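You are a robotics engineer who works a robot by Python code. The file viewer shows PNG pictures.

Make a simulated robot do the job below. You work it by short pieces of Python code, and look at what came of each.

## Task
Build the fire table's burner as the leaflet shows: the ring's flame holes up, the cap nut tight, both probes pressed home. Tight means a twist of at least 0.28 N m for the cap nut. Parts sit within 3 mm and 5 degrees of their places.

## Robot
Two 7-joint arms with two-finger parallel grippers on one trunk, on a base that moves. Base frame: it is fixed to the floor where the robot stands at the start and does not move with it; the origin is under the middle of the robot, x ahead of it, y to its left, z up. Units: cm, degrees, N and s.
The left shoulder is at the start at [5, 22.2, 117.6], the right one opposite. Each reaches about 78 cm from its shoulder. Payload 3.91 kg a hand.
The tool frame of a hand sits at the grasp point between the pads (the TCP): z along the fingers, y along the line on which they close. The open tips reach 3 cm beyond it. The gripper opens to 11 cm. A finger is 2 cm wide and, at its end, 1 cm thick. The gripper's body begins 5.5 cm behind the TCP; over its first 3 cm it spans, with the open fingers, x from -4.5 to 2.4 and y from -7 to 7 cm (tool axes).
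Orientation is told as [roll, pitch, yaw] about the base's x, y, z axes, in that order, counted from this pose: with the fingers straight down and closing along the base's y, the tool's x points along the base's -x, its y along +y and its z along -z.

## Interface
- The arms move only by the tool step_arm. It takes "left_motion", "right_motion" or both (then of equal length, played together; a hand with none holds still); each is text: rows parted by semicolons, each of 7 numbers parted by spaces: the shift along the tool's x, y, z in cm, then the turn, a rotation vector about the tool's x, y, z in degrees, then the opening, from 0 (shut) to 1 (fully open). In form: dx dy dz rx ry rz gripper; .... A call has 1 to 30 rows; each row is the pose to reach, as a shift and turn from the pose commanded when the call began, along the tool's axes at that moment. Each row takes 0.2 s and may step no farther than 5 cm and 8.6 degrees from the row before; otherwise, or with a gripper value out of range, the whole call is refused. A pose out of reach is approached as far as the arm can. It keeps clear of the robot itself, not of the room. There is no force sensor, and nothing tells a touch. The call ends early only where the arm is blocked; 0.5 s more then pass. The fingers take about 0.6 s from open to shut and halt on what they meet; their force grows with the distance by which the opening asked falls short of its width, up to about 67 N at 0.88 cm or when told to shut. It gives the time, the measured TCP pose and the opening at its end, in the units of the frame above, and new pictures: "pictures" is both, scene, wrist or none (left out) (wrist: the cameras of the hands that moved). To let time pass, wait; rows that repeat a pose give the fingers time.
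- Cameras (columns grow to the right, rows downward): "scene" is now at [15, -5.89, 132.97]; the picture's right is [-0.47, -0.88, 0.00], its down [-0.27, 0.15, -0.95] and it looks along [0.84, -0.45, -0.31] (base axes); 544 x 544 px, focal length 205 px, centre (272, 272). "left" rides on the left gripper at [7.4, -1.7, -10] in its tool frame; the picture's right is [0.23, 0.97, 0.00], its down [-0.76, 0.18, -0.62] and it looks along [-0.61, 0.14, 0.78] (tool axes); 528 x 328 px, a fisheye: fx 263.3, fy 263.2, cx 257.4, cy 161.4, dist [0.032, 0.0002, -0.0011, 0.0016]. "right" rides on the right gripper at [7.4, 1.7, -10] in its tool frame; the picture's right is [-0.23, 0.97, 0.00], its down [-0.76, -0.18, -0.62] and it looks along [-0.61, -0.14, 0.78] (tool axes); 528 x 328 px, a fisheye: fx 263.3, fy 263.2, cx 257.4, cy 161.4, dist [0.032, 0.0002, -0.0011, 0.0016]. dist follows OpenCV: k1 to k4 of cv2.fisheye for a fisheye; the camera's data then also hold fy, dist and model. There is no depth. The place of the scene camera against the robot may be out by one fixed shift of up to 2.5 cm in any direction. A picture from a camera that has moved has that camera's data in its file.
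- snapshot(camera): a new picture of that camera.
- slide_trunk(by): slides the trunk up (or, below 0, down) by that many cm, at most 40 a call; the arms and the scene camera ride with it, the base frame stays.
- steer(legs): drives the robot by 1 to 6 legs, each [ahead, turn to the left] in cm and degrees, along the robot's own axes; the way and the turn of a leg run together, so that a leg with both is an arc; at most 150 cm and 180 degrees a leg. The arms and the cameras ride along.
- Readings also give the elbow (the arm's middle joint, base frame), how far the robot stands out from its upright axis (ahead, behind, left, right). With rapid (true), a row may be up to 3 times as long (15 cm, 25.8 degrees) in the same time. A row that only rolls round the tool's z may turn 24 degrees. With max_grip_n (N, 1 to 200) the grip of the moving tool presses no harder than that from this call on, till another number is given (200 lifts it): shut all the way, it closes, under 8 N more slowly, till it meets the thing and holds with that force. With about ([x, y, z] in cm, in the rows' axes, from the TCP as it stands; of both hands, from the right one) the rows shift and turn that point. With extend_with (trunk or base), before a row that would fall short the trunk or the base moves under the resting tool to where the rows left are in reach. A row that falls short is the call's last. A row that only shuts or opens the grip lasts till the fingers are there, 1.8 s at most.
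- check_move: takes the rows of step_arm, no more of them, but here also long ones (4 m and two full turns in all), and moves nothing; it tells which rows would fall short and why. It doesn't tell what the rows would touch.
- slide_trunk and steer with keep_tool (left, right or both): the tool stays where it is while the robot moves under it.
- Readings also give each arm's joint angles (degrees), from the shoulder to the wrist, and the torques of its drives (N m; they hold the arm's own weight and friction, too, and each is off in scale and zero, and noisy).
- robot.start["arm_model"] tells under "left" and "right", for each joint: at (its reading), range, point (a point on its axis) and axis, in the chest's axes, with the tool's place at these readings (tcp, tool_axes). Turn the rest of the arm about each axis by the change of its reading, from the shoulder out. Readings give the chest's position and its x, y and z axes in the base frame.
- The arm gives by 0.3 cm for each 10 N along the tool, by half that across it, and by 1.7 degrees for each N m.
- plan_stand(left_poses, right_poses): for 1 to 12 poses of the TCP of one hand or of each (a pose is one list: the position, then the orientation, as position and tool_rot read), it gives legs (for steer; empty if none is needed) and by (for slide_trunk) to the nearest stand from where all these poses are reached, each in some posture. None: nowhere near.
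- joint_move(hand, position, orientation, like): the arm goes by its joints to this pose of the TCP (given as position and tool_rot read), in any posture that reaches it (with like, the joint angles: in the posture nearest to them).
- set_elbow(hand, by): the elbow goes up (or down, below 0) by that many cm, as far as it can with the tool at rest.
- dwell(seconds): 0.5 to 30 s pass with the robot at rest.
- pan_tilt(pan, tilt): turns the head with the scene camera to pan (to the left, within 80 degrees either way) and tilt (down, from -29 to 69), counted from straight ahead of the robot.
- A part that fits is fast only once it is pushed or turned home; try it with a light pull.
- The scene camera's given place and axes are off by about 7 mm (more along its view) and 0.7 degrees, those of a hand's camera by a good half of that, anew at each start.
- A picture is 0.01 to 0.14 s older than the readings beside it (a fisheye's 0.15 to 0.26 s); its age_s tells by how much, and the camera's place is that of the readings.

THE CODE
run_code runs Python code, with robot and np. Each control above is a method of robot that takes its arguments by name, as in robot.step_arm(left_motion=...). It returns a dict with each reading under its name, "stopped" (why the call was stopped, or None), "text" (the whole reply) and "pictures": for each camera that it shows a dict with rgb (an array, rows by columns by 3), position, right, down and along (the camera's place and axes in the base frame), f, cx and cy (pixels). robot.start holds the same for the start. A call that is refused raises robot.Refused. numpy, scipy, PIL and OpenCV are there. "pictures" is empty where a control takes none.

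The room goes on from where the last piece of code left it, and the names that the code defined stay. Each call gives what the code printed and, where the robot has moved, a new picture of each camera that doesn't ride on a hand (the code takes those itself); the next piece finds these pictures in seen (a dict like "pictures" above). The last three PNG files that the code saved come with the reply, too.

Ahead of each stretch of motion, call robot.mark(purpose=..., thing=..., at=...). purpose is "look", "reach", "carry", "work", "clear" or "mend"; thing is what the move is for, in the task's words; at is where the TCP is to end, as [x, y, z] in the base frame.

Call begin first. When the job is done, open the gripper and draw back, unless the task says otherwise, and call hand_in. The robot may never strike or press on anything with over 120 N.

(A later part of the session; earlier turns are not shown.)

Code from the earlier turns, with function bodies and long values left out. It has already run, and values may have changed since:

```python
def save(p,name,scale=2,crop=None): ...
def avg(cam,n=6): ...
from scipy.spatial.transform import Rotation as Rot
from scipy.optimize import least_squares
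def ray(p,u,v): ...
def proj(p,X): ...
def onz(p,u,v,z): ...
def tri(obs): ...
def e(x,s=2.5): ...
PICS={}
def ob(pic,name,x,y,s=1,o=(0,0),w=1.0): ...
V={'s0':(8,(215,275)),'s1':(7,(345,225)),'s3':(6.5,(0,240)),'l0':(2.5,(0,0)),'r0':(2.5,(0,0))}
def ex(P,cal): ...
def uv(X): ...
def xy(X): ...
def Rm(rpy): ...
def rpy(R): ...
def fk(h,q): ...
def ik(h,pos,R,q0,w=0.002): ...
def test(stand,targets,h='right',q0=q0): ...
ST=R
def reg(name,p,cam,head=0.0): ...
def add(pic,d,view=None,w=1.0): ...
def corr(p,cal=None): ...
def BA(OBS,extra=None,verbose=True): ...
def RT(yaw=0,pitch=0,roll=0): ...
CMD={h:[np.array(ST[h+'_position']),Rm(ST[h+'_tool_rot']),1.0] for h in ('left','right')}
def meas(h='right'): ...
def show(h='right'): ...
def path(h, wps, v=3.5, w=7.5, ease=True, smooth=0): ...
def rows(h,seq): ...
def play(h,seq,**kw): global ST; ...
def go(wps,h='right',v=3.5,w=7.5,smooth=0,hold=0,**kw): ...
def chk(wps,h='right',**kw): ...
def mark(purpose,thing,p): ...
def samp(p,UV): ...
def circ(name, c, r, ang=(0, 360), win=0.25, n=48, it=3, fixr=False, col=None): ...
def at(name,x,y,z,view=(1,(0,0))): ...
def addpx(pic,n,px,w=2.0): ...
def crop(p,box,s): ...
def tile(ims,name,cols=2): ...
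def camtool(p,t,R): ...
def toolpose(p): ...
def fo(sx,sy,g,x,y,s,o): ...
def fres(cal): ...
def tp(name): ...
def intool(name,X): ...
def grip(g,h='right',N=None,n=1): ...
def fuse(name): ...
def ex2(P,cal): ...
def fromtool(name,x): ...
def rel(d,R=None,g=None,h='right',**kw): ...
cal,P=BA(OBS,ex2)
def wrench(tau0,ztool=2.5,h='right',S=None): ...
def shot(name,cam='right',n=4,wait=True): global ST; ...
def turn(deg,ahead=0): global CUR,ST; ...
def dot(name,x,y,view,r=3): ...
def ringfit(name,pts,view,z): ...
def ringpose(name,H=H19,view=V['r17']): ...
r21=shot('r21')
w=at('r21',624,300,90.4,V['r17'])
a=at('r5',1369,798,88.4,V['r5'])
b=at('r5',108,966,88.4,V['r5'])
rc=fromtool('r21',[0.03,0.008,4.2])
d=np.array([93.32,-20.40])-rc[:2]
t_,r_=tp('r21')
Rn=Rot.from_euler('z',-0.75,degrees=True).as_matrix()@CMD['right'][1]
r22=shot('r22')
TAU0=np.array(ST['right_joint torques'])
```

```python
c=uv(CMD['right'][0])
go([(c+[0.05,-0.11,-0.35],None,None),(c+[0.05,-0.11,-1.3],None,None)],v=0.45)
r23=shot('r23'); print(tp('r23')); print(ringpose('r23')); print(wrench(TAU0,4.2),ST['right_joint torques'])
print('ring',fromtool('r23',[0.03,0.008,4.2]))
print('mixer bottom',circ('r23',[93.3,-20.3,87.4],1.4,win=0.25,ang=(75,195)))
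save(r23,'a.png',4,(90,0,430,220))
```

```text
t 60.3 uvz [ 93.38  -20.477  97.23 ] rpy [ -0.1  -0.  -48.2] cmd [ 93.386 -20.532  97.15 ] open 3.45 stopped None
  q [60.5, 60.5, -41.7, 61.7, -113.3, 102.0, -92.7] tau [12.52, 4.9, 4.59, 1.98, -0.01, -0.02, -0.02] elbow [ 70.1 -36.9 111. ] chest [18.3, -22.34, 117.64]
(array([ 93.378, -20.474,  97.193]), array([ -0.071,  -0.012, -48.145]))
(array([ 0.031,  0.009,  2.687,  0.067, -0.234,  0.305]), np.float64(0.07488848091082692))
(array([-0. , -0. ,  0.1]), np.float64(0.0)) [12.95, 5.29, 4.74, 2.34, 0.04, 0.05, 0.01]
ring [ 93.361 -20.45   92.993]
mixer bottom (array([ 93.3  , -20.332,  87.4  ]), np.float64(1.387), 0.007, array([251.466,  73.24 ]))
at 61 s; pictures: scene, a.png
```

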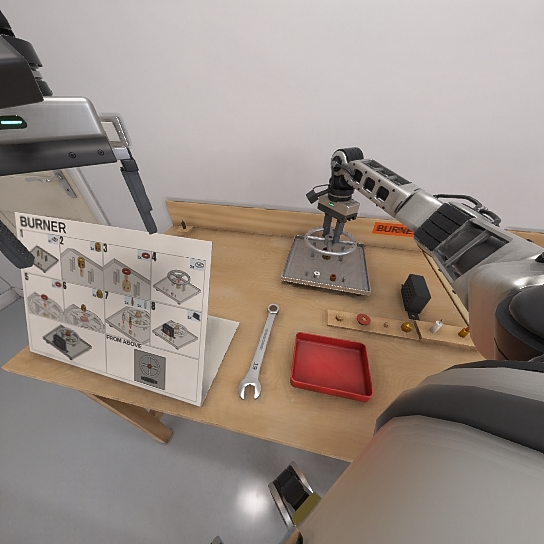

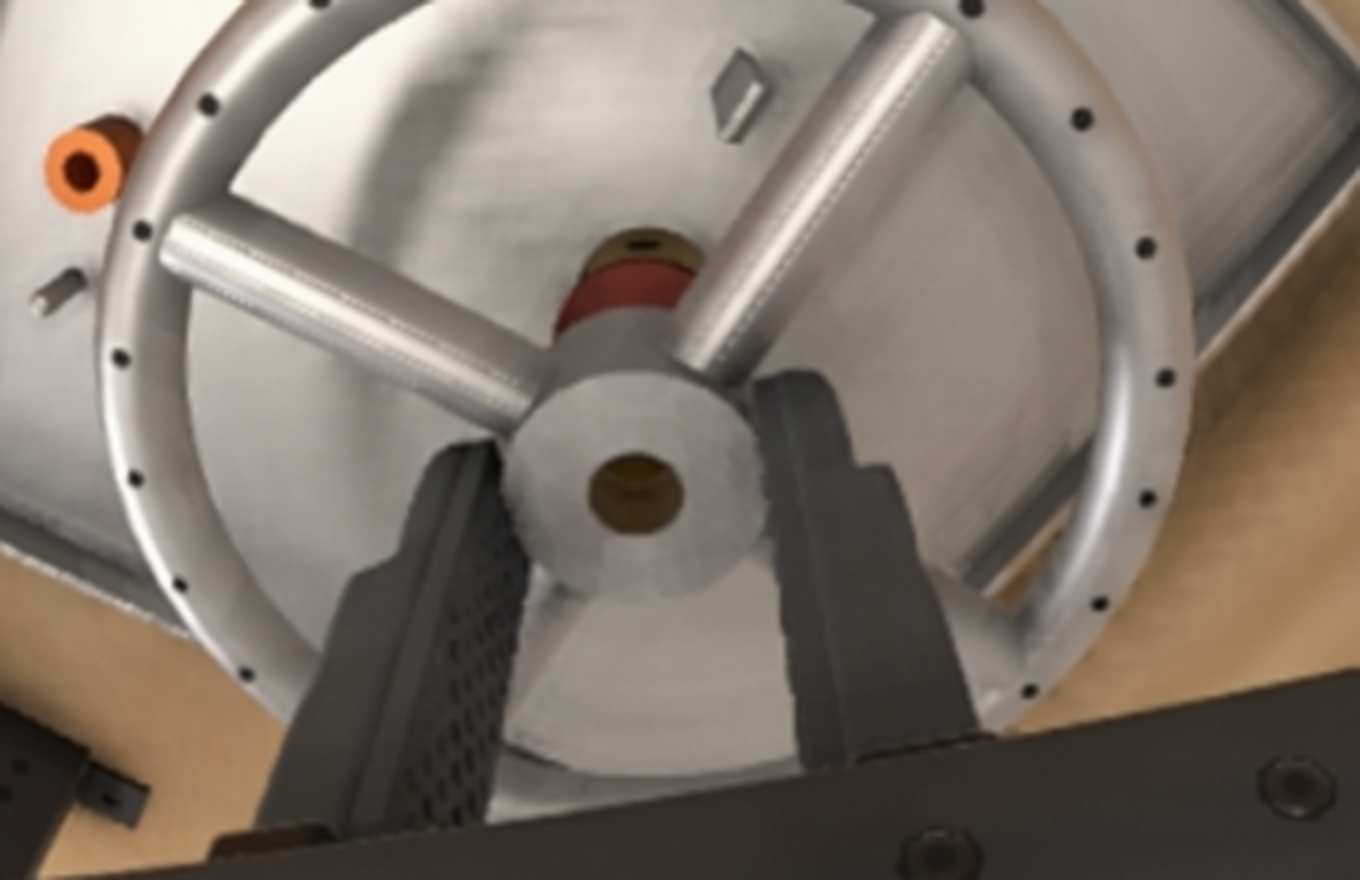

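```python
rel([-0.02,0.04,-2.75],v=0.9)
r24=shot('r24'); print(tp('r24')); print(ringpose('r24')); print(wrench(TAU0,4.2),ST['right_joint torques'])
print('ring',fromtool('r24',[0.03,0.008,4.2]))
save(r24,'a.png',4,(90,0,430,220))
```

```text
t 61.9 uvz [ 93.241 -20.546  94.75 ] rpy [  0.    0.  -48.2] cmd [ 93.366 -20.492  94.4  ] open 3.45 stopped None
  q [57.5, 60.3, -42.1, 61.3, -112.8, 98.5, -92.7] tau [10.18, 4.94, 3.92, 2.13, 0.07, -0.21, 0.05] elbow [ 69.7 -37.1 110.3] chest [18.25, -22.34, 117.65]
(array([ 93.221, -20.518,  94.741]), array([  0.016,   0.034, -48.155]))
(array([ 0.031,  0.01 ,  2.686,  0.089, -0.198,  0.284]), np.float64(0.07633428780661612))
(array([ 0.2, -0.6,  5.3]), np.float64(0.0)) [10.35, 4.9, 3.67, 1.8, 0.19, 0.01, 0.01]
ring [ 93.206 -20.488  90.541]
at 62 s; pictures: scene, a.png
```

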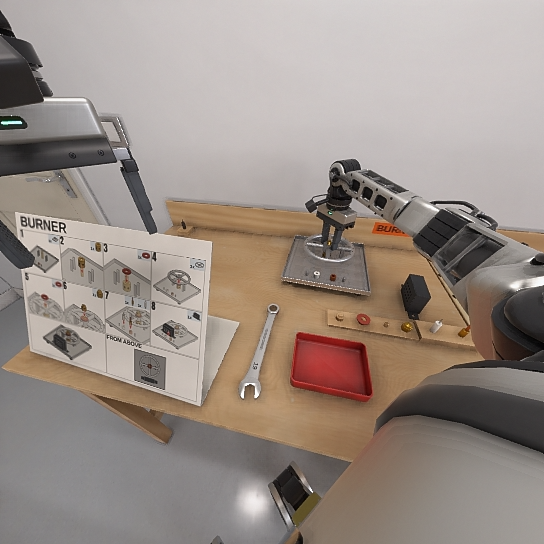

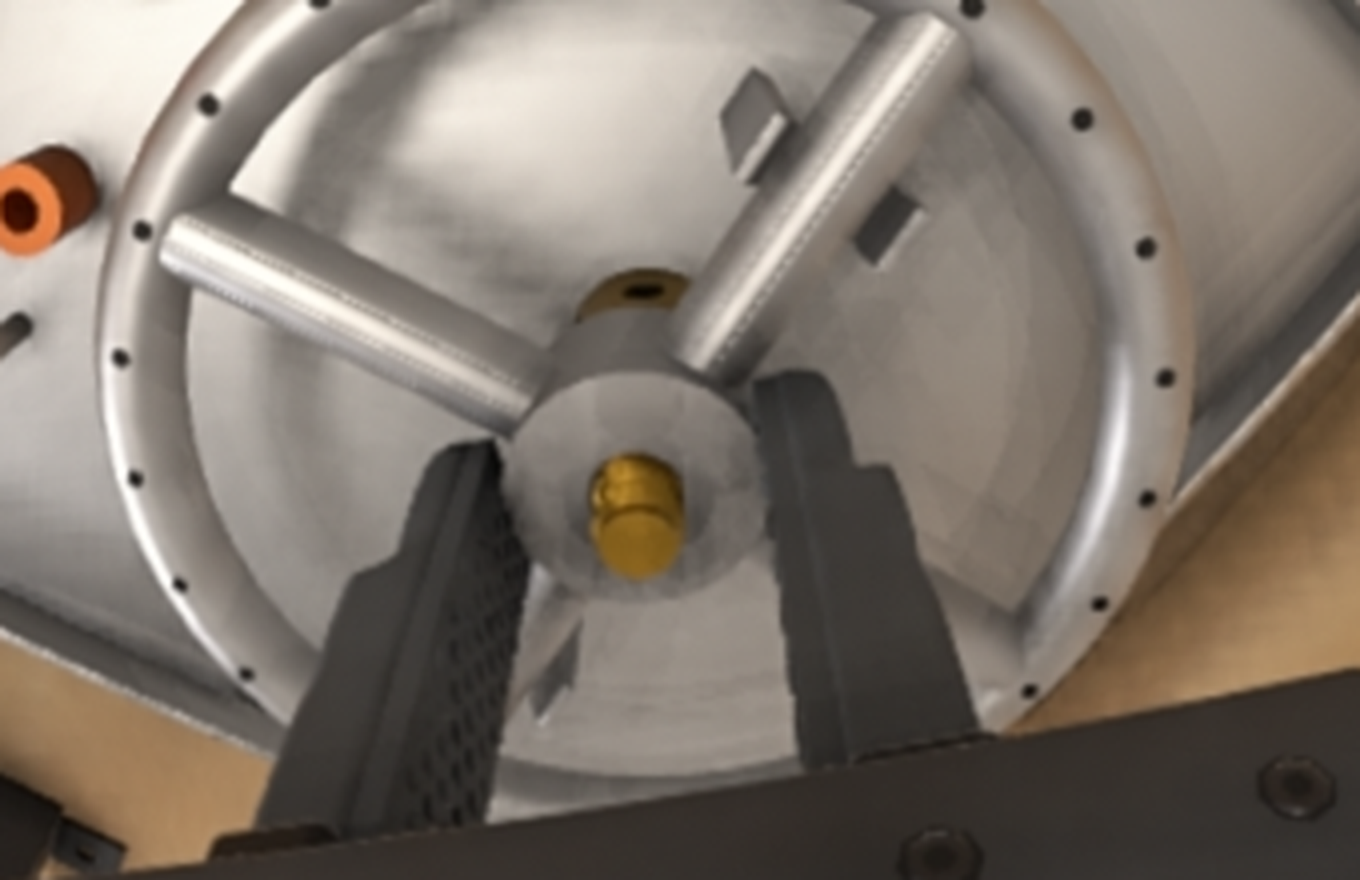

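```python
mark('clear','ring',[93.3,-20.45,98])
rel([0,0,0.2],g=4.4,v=0.5,hold=1)
mark('reach','second red washer',[69.35,-29.46,89.55])
wp=[([93.3,-20.5,98.3],None,4.4),([84,-24,98.5],RT(-28),4.1),([69.35,-29.46,92.3],RT(0),4.1)]
chk(wp); go(wp,smooth=0.6)
r25=shot('r25'); print(tp('r25'))
o=circ('r25',uv(P['W2']),1.6,win=0.3); print(o,intool('r25',o[0]))
save(r25,'a.png',5,(130,0,410,200))
```

```text
t 62.9 uvz [ 93.205 -20.471  94.6  ] rpy [ -0.1   0.  -48.1] cmd [ 93.366 -20.492  94.6  ] open 4.33 stopped None
  q [57.3, 60.3, -42.1, 61.4, -112.8, 98.3, -92.6] tau [11.8, 5.47, 4.13, 2.01, 0.0, 0.1, 0.03] elbow [ 69.7 -37.1 110.3] chest [18.28, -22.33, 117.64]
every row is in reach
t 65.6 uvz [ 69.334 -29.477  92.34 ] rpy [-0.   0.1  0.4] cmd [ 69.35 -29.46  92.3 ] open 4.14 stopped None
  q [31.1, 111.4, -57.9, 130.5, -91.5, 59.5, -108.5] tau [2.36, 7.42, 3.94, -0.52, 0.11, 0.11, -0.02] elbow [ 59.6 -52.5 125.9] chest [18.27, -22.33, 117.64]
(array([ 69.29 , -29.496,  92.385]), array([-0.138,  0.198,  0.285]))
(array([ 69.339, -29.46 ,  86.943]), np.float64(1.64), 0.087, array([251.031,  99.049])) [-0.068  0.048  5.442]
at 66 s; pictures: scene, a.png
```

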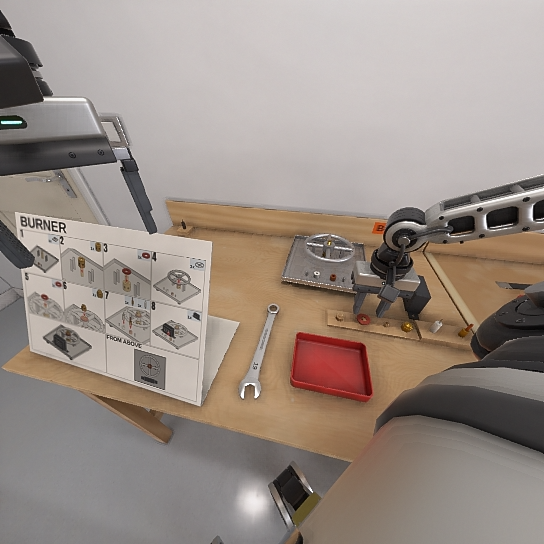

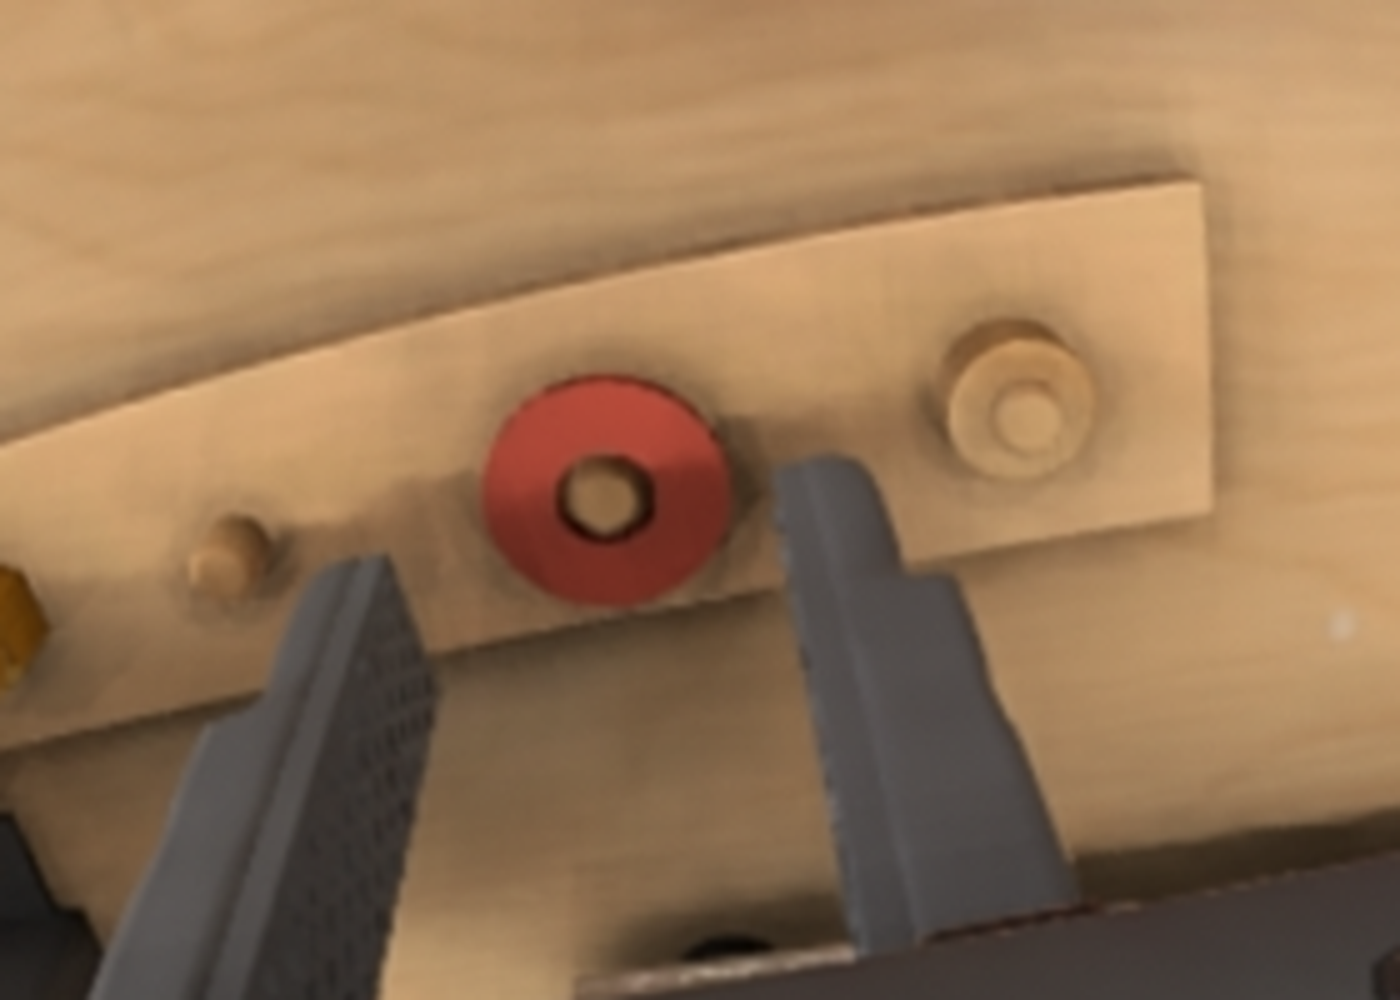

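```python
rel([0.03,0.03,-2.8],v=2.0)
grip(0,N=15)
r26=shot('r26'); print(tp('r26'))
o=circ('r26',uv(P['W2']),0.65,win=0.12,ang=(-100,100)); print(o,intool('r26',o[0]))
save(r26,'a.png',8,(170,50,330,180))
```

```text
t 66.9 uvz [ 69.364 -29.573  89.62 ] rpy [-0.1  0.2  0.3] cmd [ 69.38 -29.43  89.5 ] open 4.14 stopped None
  q [28.7, 108.2, -60.5, 128.7, -96.2, 56.6, -106.6] tau [2.56, 7.63, 3.43, -0.01, -0.04, -0.02, 0.04] elbow [ 61.  -51.8 124.8] chest [18.27, -22.33, 117.64]
t 67.8 uvz [ 69.336 -29.589  89.6  ] rpy [-0.1  0.2  0.3] cmd [ 69.38 -29.43  89.5 ] open 3.15 stopped None
  q [28.6, 108.2, -60.5, 128.7, -96.3, 56.5, -106.6] tau [3.02, 7.98, 3.7, -0.08, 0.05, 0.03, 0.0] elbow [ 61.  -51.8 124.8] chest [18.27, -22.34, 117.64]
(array([ 69.337, -29.621,  89.574]), array([-0.107,  0.211,  0.265]))
(array([ 69.347, -29.524,  86.943]), np.float64(0.432), 0.016, array([250.747, 119.681])) [-0.02   0.102  2.632]
at 68 s; pictures: scene, a.png
```

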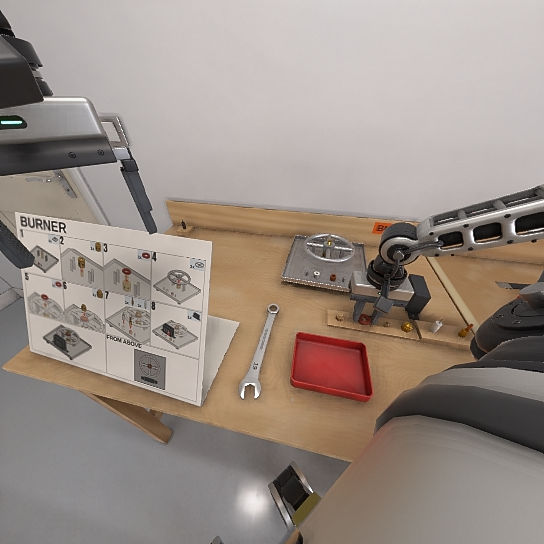

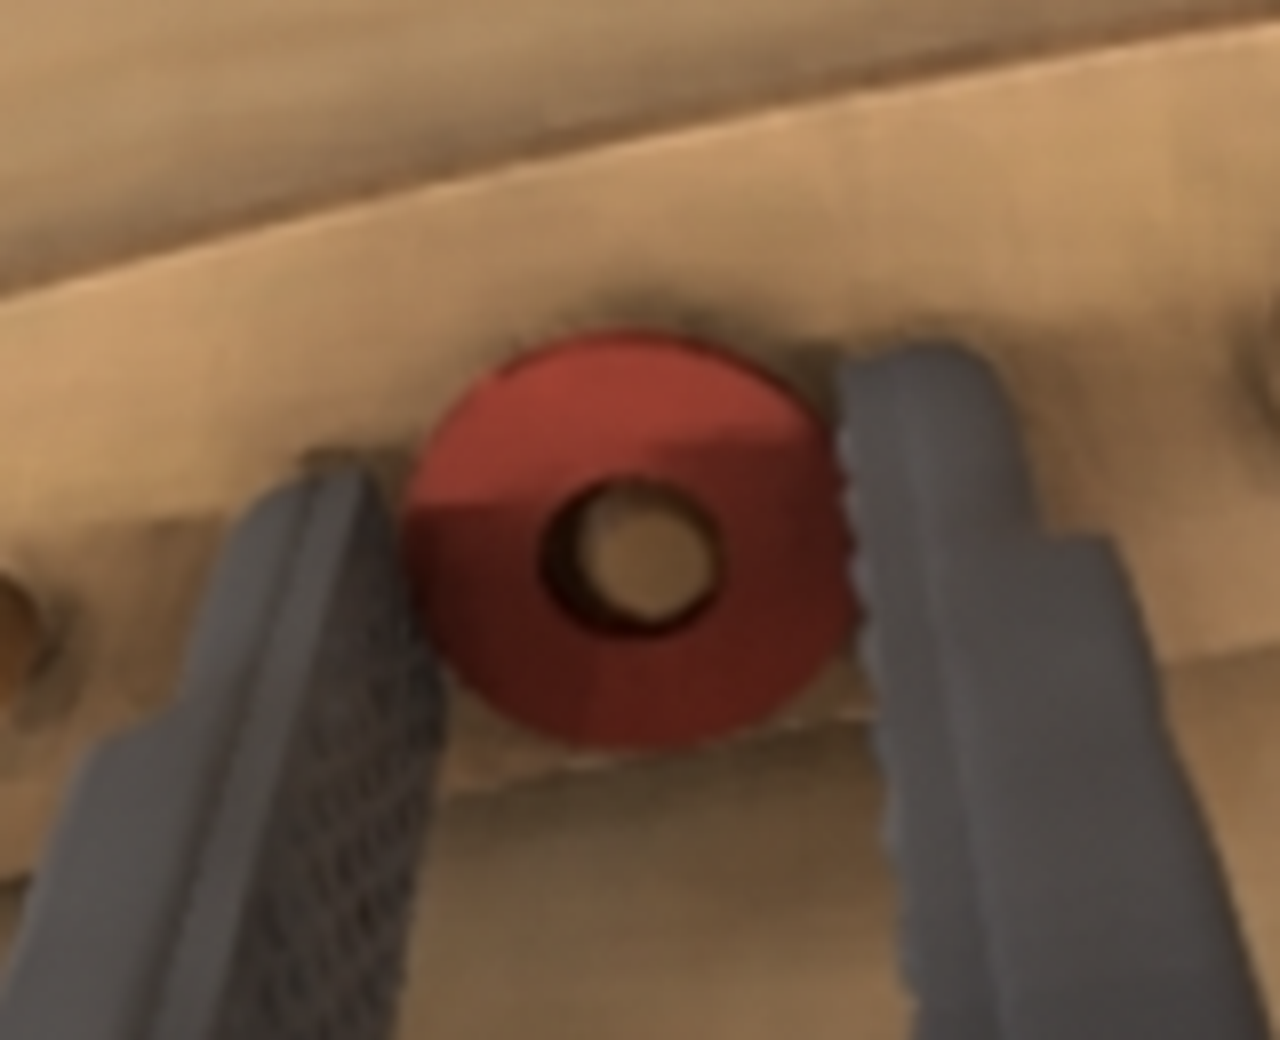

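```python
mark('carry','second red washer',[93.3,-20.45,95.6])
go([([69.38,-29.39,93],None,None),([84,-24,99],None,None),([93.33,-20.45,99],None,None),([93.33,-20.45,97.05],RT(0),None)],smooth=0.6)
r27=shot('r27'); print(tp('r27')); TAU0=np.array(ST['right_joint torques'])
save(r27,'a.png',5,(130,0,410,200))
w=fromtool('r27',[0.03,0,2.55])
print('outer far',circ('r27',w,1.6,win=0.15,ang=(-55,55)))
print('hole near',circ('r27',w,0.66,win=0.12,ang=(110,250)))
print('hole far (bottom)',circ('r27',w-[0,0,0.2],0.66,win=0.12,ang=(-80,80)))
print('stud tip',circ('r27',[93.25,-20.45,93.75],0.5,win=0.2,ang=(-45,45),fixr=True))
```

```text
t 71.0 uvz [ 93.083 -20.22   97.14 ] rpy [-0.1  0.1  0.3] cmd [ 93.33 -20.45  97.05] open 3.15 stopped None
  q [58.7, 59.2, -38.0, 61.9, -115.7, 103.3, -141.3] tau [10.91, 5.58, 3.96, 2.23, 0.07, -0.02, 0.05] elbow [ 70.1 -36.5 110.4] chest [18.26, -22.33, 117.64]
(array([ 93.145, -20.2  ,  97.145]), array([-0.064,  0.065,  0.29 ]))
outer far (array([ 93.094, -20.197,  94.595]), np.float64(1.584), 0.008, array([248.708, 119.733]))
hole near (array([ 93.108, -20.204,  94.595]), np.float64(0.652), 0.025, array([248.647, 119.973]))
hole far (bottom) (array([ 93.053, -20.196,  94.395]), np.float64(0.654), 0.025, array([248.655, 117.313]))
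stud tip (array([ 93.303, -20.65 ,  93.75 ]), 0.5, 0.059, array([242.419, 117.187]))
at 72 s; pictures: scene, a.png
```

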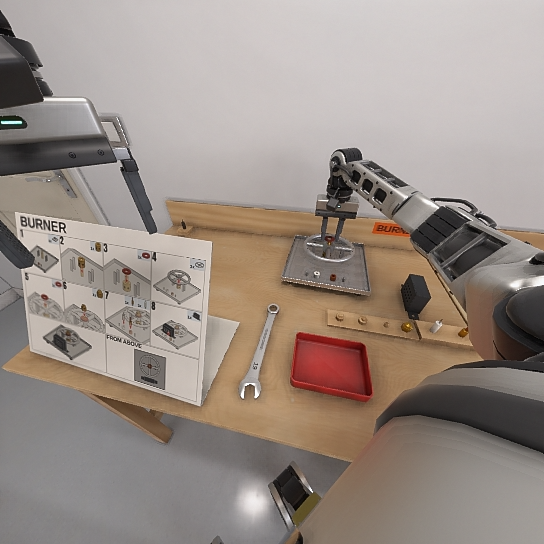

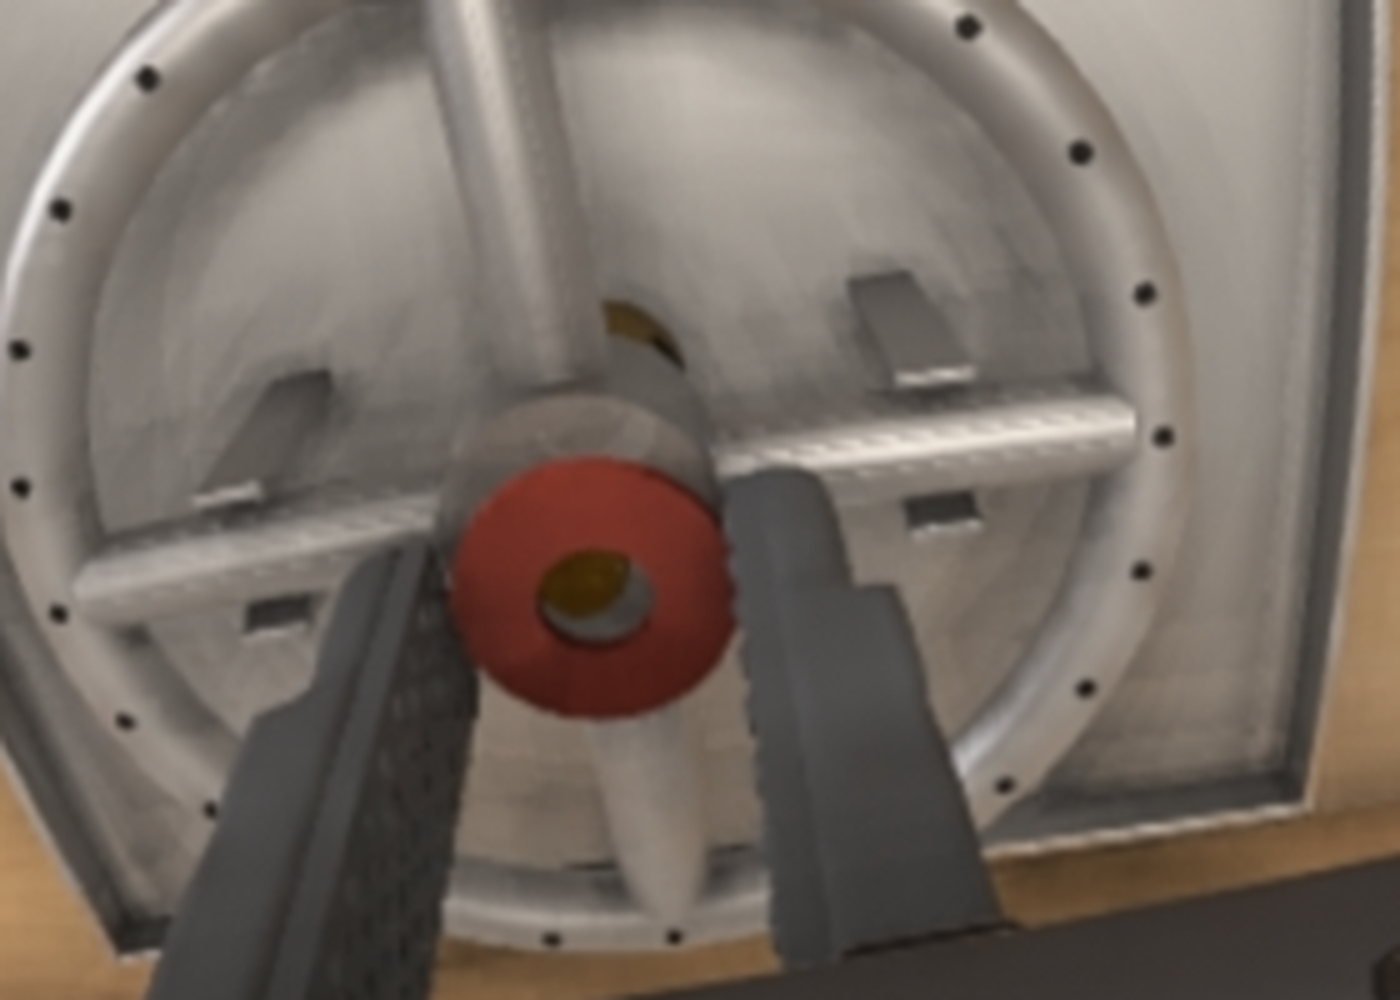

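```python
def ringworld(name,c=(93.25,-20.47,92.0),a=-2.9,verbose=True):
    p=corr(PICS[name]); im=PICS[name]['rgb'].astype(float).mean(2)
    x=np.array([*c,0,0,a],float); A=np.radians(np.arange(24)*15.); M=np.c_[7.5*np.cos(A),7.5*np.sin(A),0*A]
    def pr(x): return proj(p,xy((Rot.from_euler('xyz',x[3:],degrees=True).apply(M)+x[:3]).T).T)
    from scipy.ndimage import gaussian_filter
    dog=gaussian_filter(im,4)-gaussian_filter(im,1.0)
    for rad in (7,4,3):
        px=pr(x); I=[];O=[]
        for i,(u0,v0) in enumerate(px):
            if not(6<u0<521 and 4<v0<320): continue
            ui,vi=int(round(u0)),int(round(v0)); sub=dog[max(vi-rad,0):vi+rad+1,max(ui-rad,0):ui+rad+1]
            k=np.unravel_index(np.argmax(sub),sub.shape); vv=max(vi-rad,0)+k[0]; uu=max(ui-rad,0)+k[1]
            if vv<4 or vv>322 or uu<4 or uu>523: continue
            ringv=[im[int(round(vv+3.5*np.sin(t))),int(round(uu+3.5*np.cos(t)))] for t in np.arange(8)*np.pi/4]
            if min(ringv)<im[vv,uu]+18: continue
            I.append(i); O.append(dot(name,uu,vv,(1,(0,0)),r=4))
        s=least_squares(lambda x:(pr(x)[I]-O).ravel(),x,loss='soft_l1',f_scale=0.3); x=s.x
    if verbose: print('ring',x,len(I),'rms',np.std(s.fun).round(2))
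    return x
RW=ringworld('r27')
print('washer',fromtool('r27',[0.03,0,2.6]))
print('stud tip',circ('r27',[RW[0],RW[1],93.8],0.5,win=0.15,ang=(-10,70),fixr=True))
print('hub',circ('r27',[RW[0],RW[1],RW[2]+0.45],1.8,win=0.15,ang=(120,240)))
print(ringworld('r24',a=-2.9))
print('stud tip r24',circ('r24',[93.25,-20.5,93.8],0.5,win=0.1,ang=(-110,20)), circ('r24',[93.25,-20.5,93.9],0.5,win=0.1,ang=(-110,20)))
```

```text
ring [ 93.193 -20.478  92.062   0.151   0.018  -3.092] 16 rms 0.13
washer [ 93.112 -20.203  94.545]
stud tip (array([ 93.203, -20.439,  93.8  ]), 0.5, 0.019, array([245.48 , 115.394]))
hub (array([ 93.241, -20.505,  92.512]), np.float64(1.829), 0.036, array([245.418, 106.212]))
ring [ 93.208 -20.487  92.055   0.129  -0.188  -2.869] 12 rms 0.08
[ 93.208 -20.487  92.055   0.129  -0.188  -2.869]
stud tip r24 (array([ 93.23 , -20.439,  93.8  ]), np.float64(0.509), 0.009, array([248.861, 135.419])) (array([ 93.204, -20.381,  93.9  ]), np.float64(0.503), 0.009, array([248.87 , 135.443]))
at 72 s; pictures: none, as the robot has not moved
```

```python
c=uv(CMD['right'][0])
go([(c+[0.09,-0.26,-0.15],None,None),(c+[0.09,-0.26,-0.3],None,None)],v=0.3)
r28=shot('r28'); RW=ringworld('r28'); w=fromtool('r28',[0.03,0,2.6]); print('washer',w,tp('r28'))
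d=np.array([RW[0]+0.01,RW[1]+0.03])-w[:2]; print(d)
if np.hypot(*d)<0.12:
    rel([d[0],d[1],95.62-tp('r28')[0][2]],v=0.45)
    r29=shot('r29'); RW=ringworld('r29'); print(tp('r29'),wrench(TAU0)); save(r29,'a.png',8,(170,50,330,180))
```

```text
t 72.7 uvz [ 93.329 -20.528  96.8  ] rpy [-0.1  0.   0.3] cmd [ 93.42 -20.71  96.75] open 3.15 stopped None
  q [58.2, 59.5, -38.0, 61.5, -115.6, 102.5, -141.9] tau [11.36, 4.76, 3.92, 2.01, 0.03, 0.07, 0.02] elbow [ 69.9 -36.7 110.3] chest [18.27, -22.34, 117.64]
ring [ 93.181 -20.362  92.08    0.087   0.089  -3.029] 14 rms 0.09
washer [ 93.281 -20.501  94.193] (array([ 93.314, -20.497,  96.793]), array([-0.093,  0.065,  0.337]))
[-0.091  0.17 ]
at 73 s; pictures: scene
```

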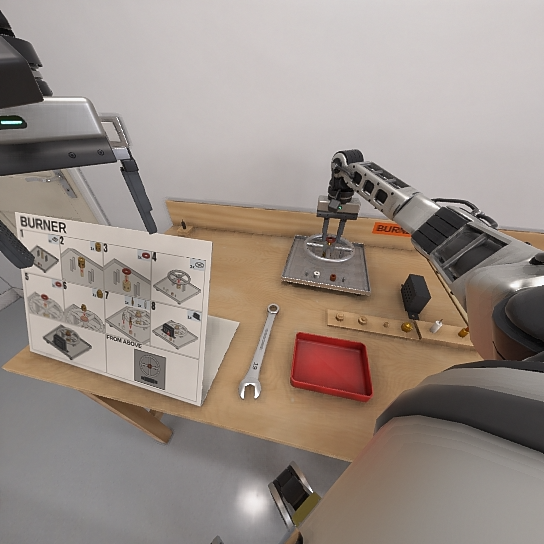

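```python
rel([-0.06,0.12,-0.1],v=0.3)
r28=shot('r28b'); RW=ringworld('r28b'); w=fromtool('r28b',[0.03,0,2.6]); print('washer',w,tp('r28b'))
d=np.array([RW[0]+0.01,RW[1]+0.03])-w[:2]; print(d)
if np.hypot(*d)<0.12:
    rel([0.7*d[0],0.7*d[1],(RW[2]+3.55)-tp('r28b')[0][2]],v=0.45)
    r29=shot('r29'); RW=ringworld('r29'); print(tp('r29'),wrench(TAU0)); save(r29,'a.png',8,(170,50,330,180))
```

```text
t 73.6 uvz [ 93.397 -20.565  96.72 ] rpy [-0.1  0.   0.3] cmd [ 93.36 -20.59  96.65] open 3.15 stopped None
  q [58.2, 59.4, -38.1, 61.5, -115.6, 102.4, -141.8] tau [10.97, 4.99, 3.85, 1.87, 0.0, 0.01, 0.04] elbow [ 70.2 -36.8 110.6] chest [18.27, -22.33, 117.64]
ring [ 93.261 -20.531  92.102   0.077   0.069  -3.106] 14 rms 0.12
washer [ 93.339 -20.564  94.11 ] (array([ 93.371, -20.559,  96.71 ]), array([-0.096,  0.039,  0.276]))
[-0.068  0.062]
t 75.2 uvz [ 93.264 -20.51   95.6  ] rpy [-0.1  0.   0.3] cmd [ 93.313 -20.546  95.592] open 3.15 stopped None
  q [56.6, 59.5, -38.2, 61.7, -115.2, 100.8, -141.6] tau [10.58, 6.05, 3.96, 1.95, 0.12, 0.12, 0.03] elbow [ 70.1 -36.8 110.3] chest [18.27, -22.33, 117.64]
ring [ 93.213 -20.492  92.079   0.072   0.045  -3.072] 13 rms 0.1
(array([ 93.238, -20.541,  95.579]), array([-0.074,  0.012,  0.297])) (array([0.5, 1. , 0.1]), np.float64(-0.01))
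at 76 s; pictures: scene, a.png
```

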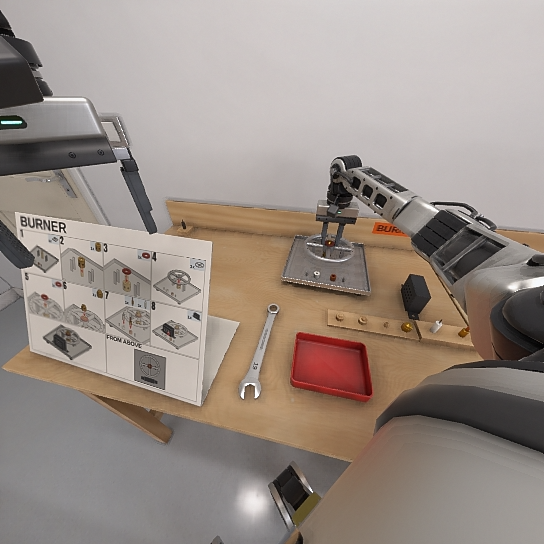

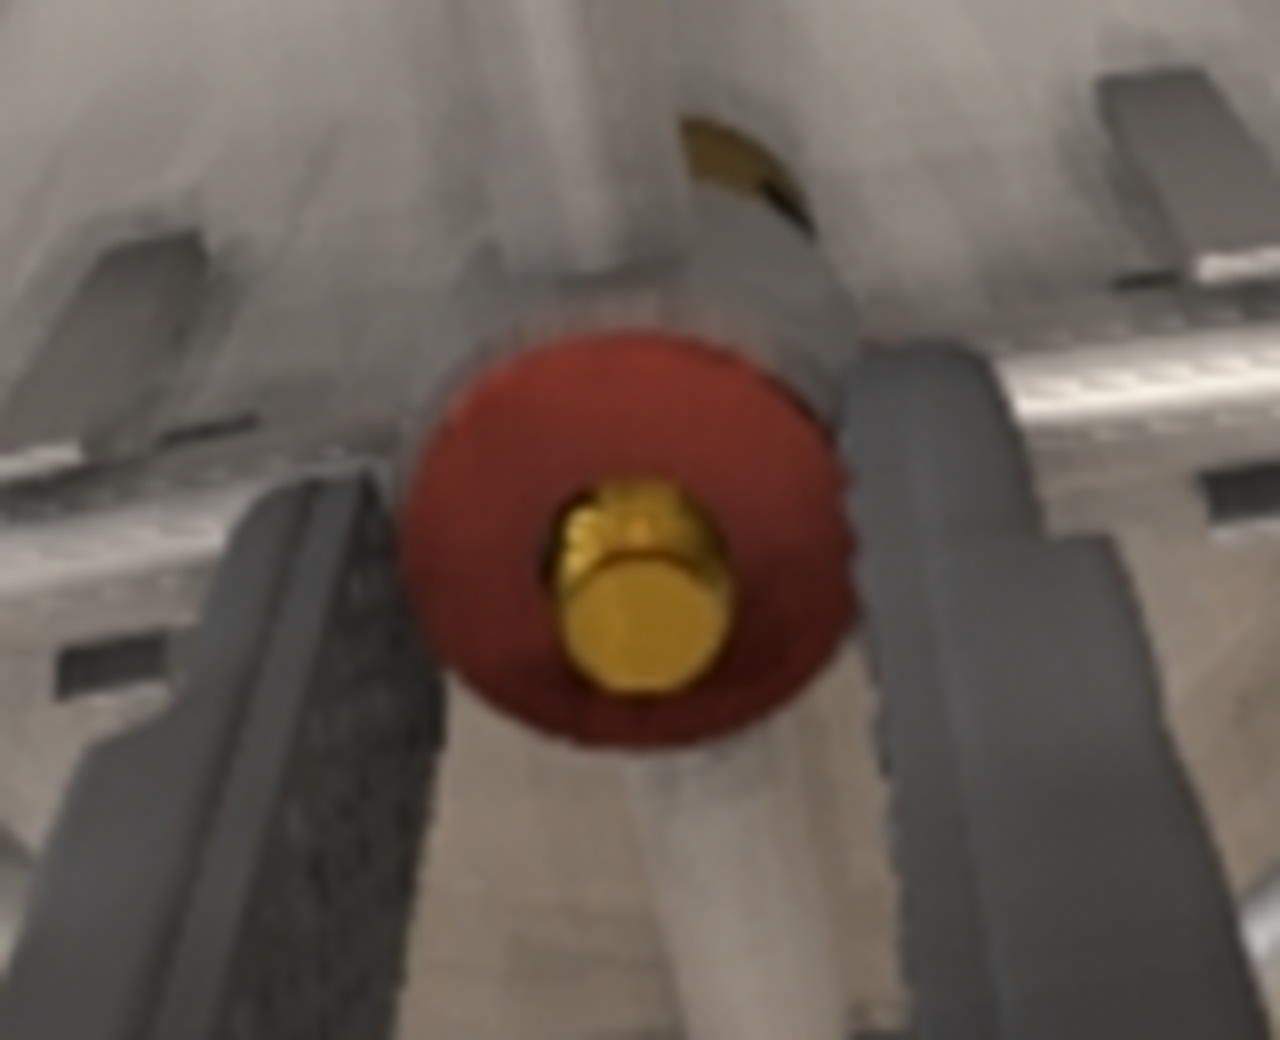

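```python
mark('clear','second red washer',[93.3,-20.5,98])
grip(3.9)
r30=shot('r30'); RW=ringworld('r30'); print(tp('r30'))
for z in (93.7,93.8,93.9): print('stud tip',circ('r30',[93.25,-20.5,z],0.5,win=0.12,ang=(-60,60),fixr=True))
save(r30,'a.png',8,(170,50,330,180))
tile([crop(PICS['r2'],(190,55,235,100),15),crop(PICS['r3'],(167,85,212,130),15),crop(PICS['r4'],(152,108,197,158),14),crop(PICS['r16'],(3,100,48,145),15)],'b.png')
```

```text
t 76.2 uvz [ 93.262 -20.552  95.59 ] rpy [0.  0.  0.3] cmd [ 93.313 -20.546  95.592] open 3.95 stopped None
  q [56.6, 59.5, -38.2, 61.7, -115.2, 100.8, -141.6] tau [11.2, 5.13, 3.94, 1.91, 0.02, 0.06, 0.01] elbow [ 69.8 -36.8 109.9] chest [18.27, -22.33, 117.64]
ring [ 93.216 -20.482  92.104   0.092  -0.087  -3.063] 14 rms 0.27
(array([ 93.24 , -20.552,  95.579]), array([-0.079,  0.014,  0.292]))
stud tip (array([ 93.334, -20.479,  93.7  ]), 0.5, 0.008, array([250.298, 127.992]))
stud tip (array([ 93.27 , -20.462,  93.8  ]), 0.5, 0.007, array([250.273, 127.917]))
stud tip (array([ 93.207, -20.446,  93.9  ]), 0.5, 0.007, array([250.247, 127.84 ]))
at 77 s; pictures: scene, a.png, b.png
```

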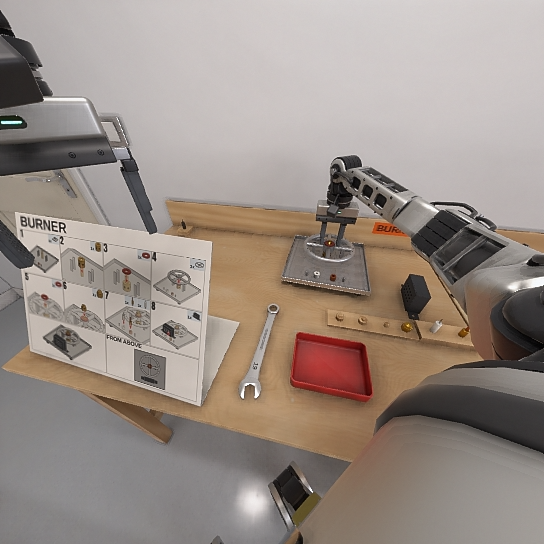

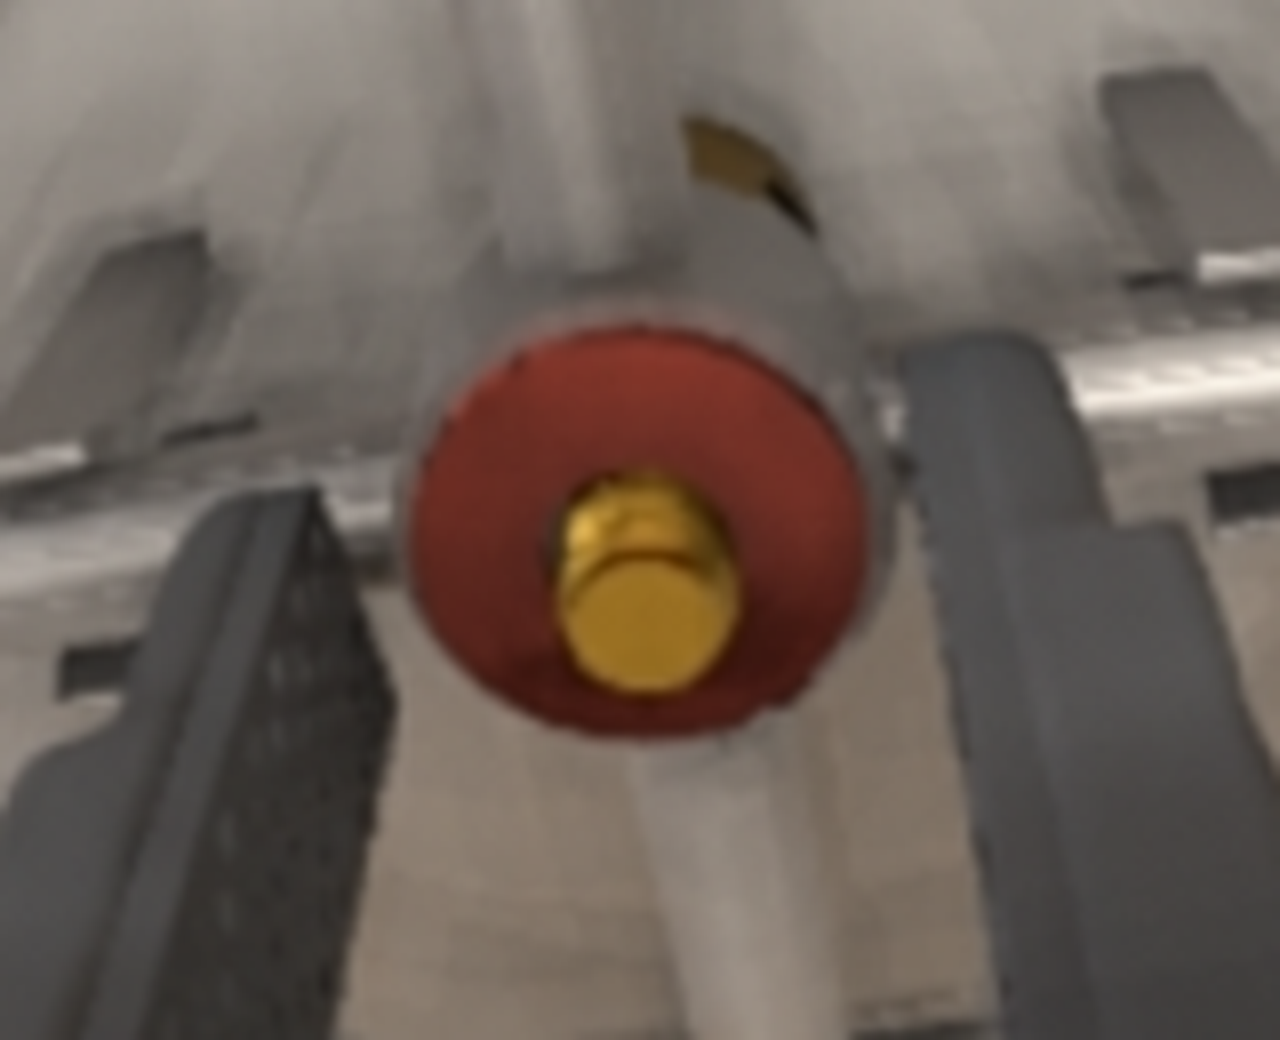

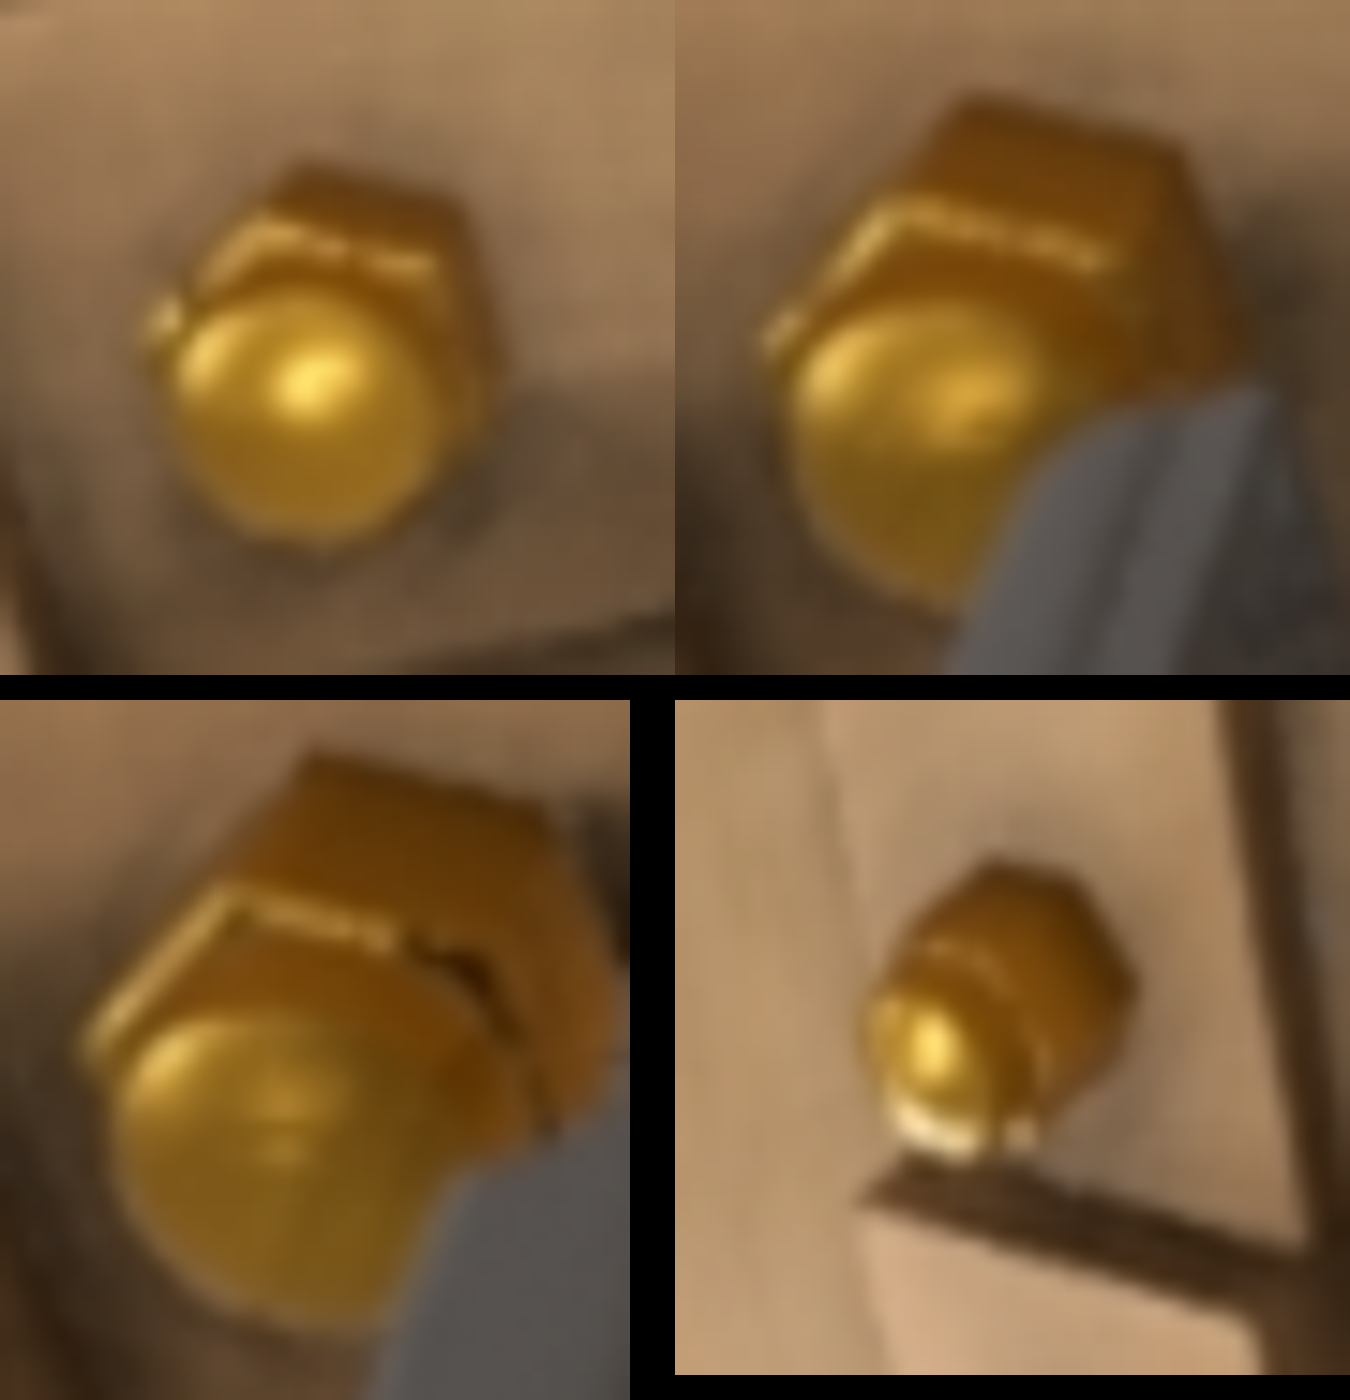

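```python
def px(x,y,s,o): return np.array([o[0]+e(x,s),o[1]+e(y,s)])
NO=[('r4',0,0,px(312,48,14,(152,108))),('r4',-1,0,px(546,100,14,(152,108))),('r4',0,1,px(224,187,14,(152,108))),('r4',1,1,px(76,348,14,(152,108))),('r4',-1,1,px(468,250,14,(152,108))),
('r3',0,0,px(965-675,88,15,(167,85))),('r3',-1,0,px(1185-675,140,15,(167,85))),('r3',0,1,px(893-675,200,15,(167,85))),('r3',1,1,px(760-675,345,15,(167,85))),
('r2',0,0,px(303,157,15,(190,55))),('r2',-1,0,px(466,203,15,(190,55))),('r2',-2,0,px(512,365,15,(190,55))),('r2',0,1,px(262,220,15,(190,55))),('r2',1,1,px(143,335,15,(190,55))),
('r16',-1,0,px(998-675,853-700,15,(3,100))),('r16',-2,0,px(1078-675,873-700,15,(3,100))),('r16',-3,0,px(1142-675,985-700,15,(3,100)))]
def nutres(x):
    r=[]
    for pic,k,top,p_ in NO:
        a=np.radians(x[3]+60*k); X=[x[0]+x[4]*np.cos(a),x[1]+x[4]*np.sin(a),x[2]+top*x[5]]
        r.append((proj(corr(PICS[pic]),xy(X))-p_)*(0.4 if pic=='r16' else 1))
    return np.concatenate(r)
s=least_squares(nutres,[69.3,-39.5,85.7,180,1.1,1.0]); print(s.x,s.fun.round(1))
```

```text
[ 69.182 -39.458  85.758 179.089   1.074   1.301] [-0.2 -0.4 -0.2  0.2  0.1  0.3  0.4 -0.2  0.6  0.3 -0.  -0.5 -0.2 -0.3  0.3 -0.4 -0.4 -0.1 -0.3  0.3 -0.1  0.2 -0.1 -0.2  0.   0.5  0.   0.8 -0.4  0.2 -0.2
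  0.3 -0.2  0.1]
at 77 s; pictures: none, as the robot has not moved
```

```python
print('block',uv(tri([(corr(PICS['r2']),*px(243,306,5,(130,0))),(corr(PICS['r3']),*px(72,441,5,(130,0))),(corr(PICS['s5']),*px(1093,826,7,(255,215)))])[0]))
print('block edge',at('r2',243,306,86.9,V['r2']),at('r2',325,545,86.9,V['r2']),at('r3',72,441,86.9,V['r2']),at('r3',200,725,86.9,V['r2']))
mark('reach','cap nut',[69.2,-39.46,89.0])
wp=[([93.3,-20.55,98.5],None,3.9),([84,-28,98.5],None,3.3),([69.2,-39.4,95],RT(-1.2),2.7),([69.2,-39.4,92.2],RT(-1.2),2.7)]
chk(wp); go(wp,smooth=0.6)
r31=shot('r31'); print(tp('r31'))
save(r31,'a.png',7,(150,30,350,190))
```

```text
block [ 66.736 -41.988  86.5  ]
block edge [ 66.61 -41.74  86.9 ] [ 71.569 -41.919  86.9  ] [ 66.732 -41.816  86.9  ] [ 71.569 -41.907  86.9  ]
every row is in reach
t 79.6 uvz [ 69.062 -39.56   92.25 ] rpy [ 0.  0. -1.] cmd [ 69.2 -39.4  92.2] open 2.75 stopped None
  q [34.7, 126.6, -76.6, 127.2, -83.4, 45.3, -130.7] tau [0.11, 8.06, 3.17, -1.41, 0.07, -0.01, -0.03] elbow [ 54.1 -53.4 131.4] chest [18.41, -22.33, 117.73]
(array([ 69.118, -39.573,  92.27 ]), array([ 0.02 , -0.075, -0.971]))
at 80 s; pictures: scene, a.png
```

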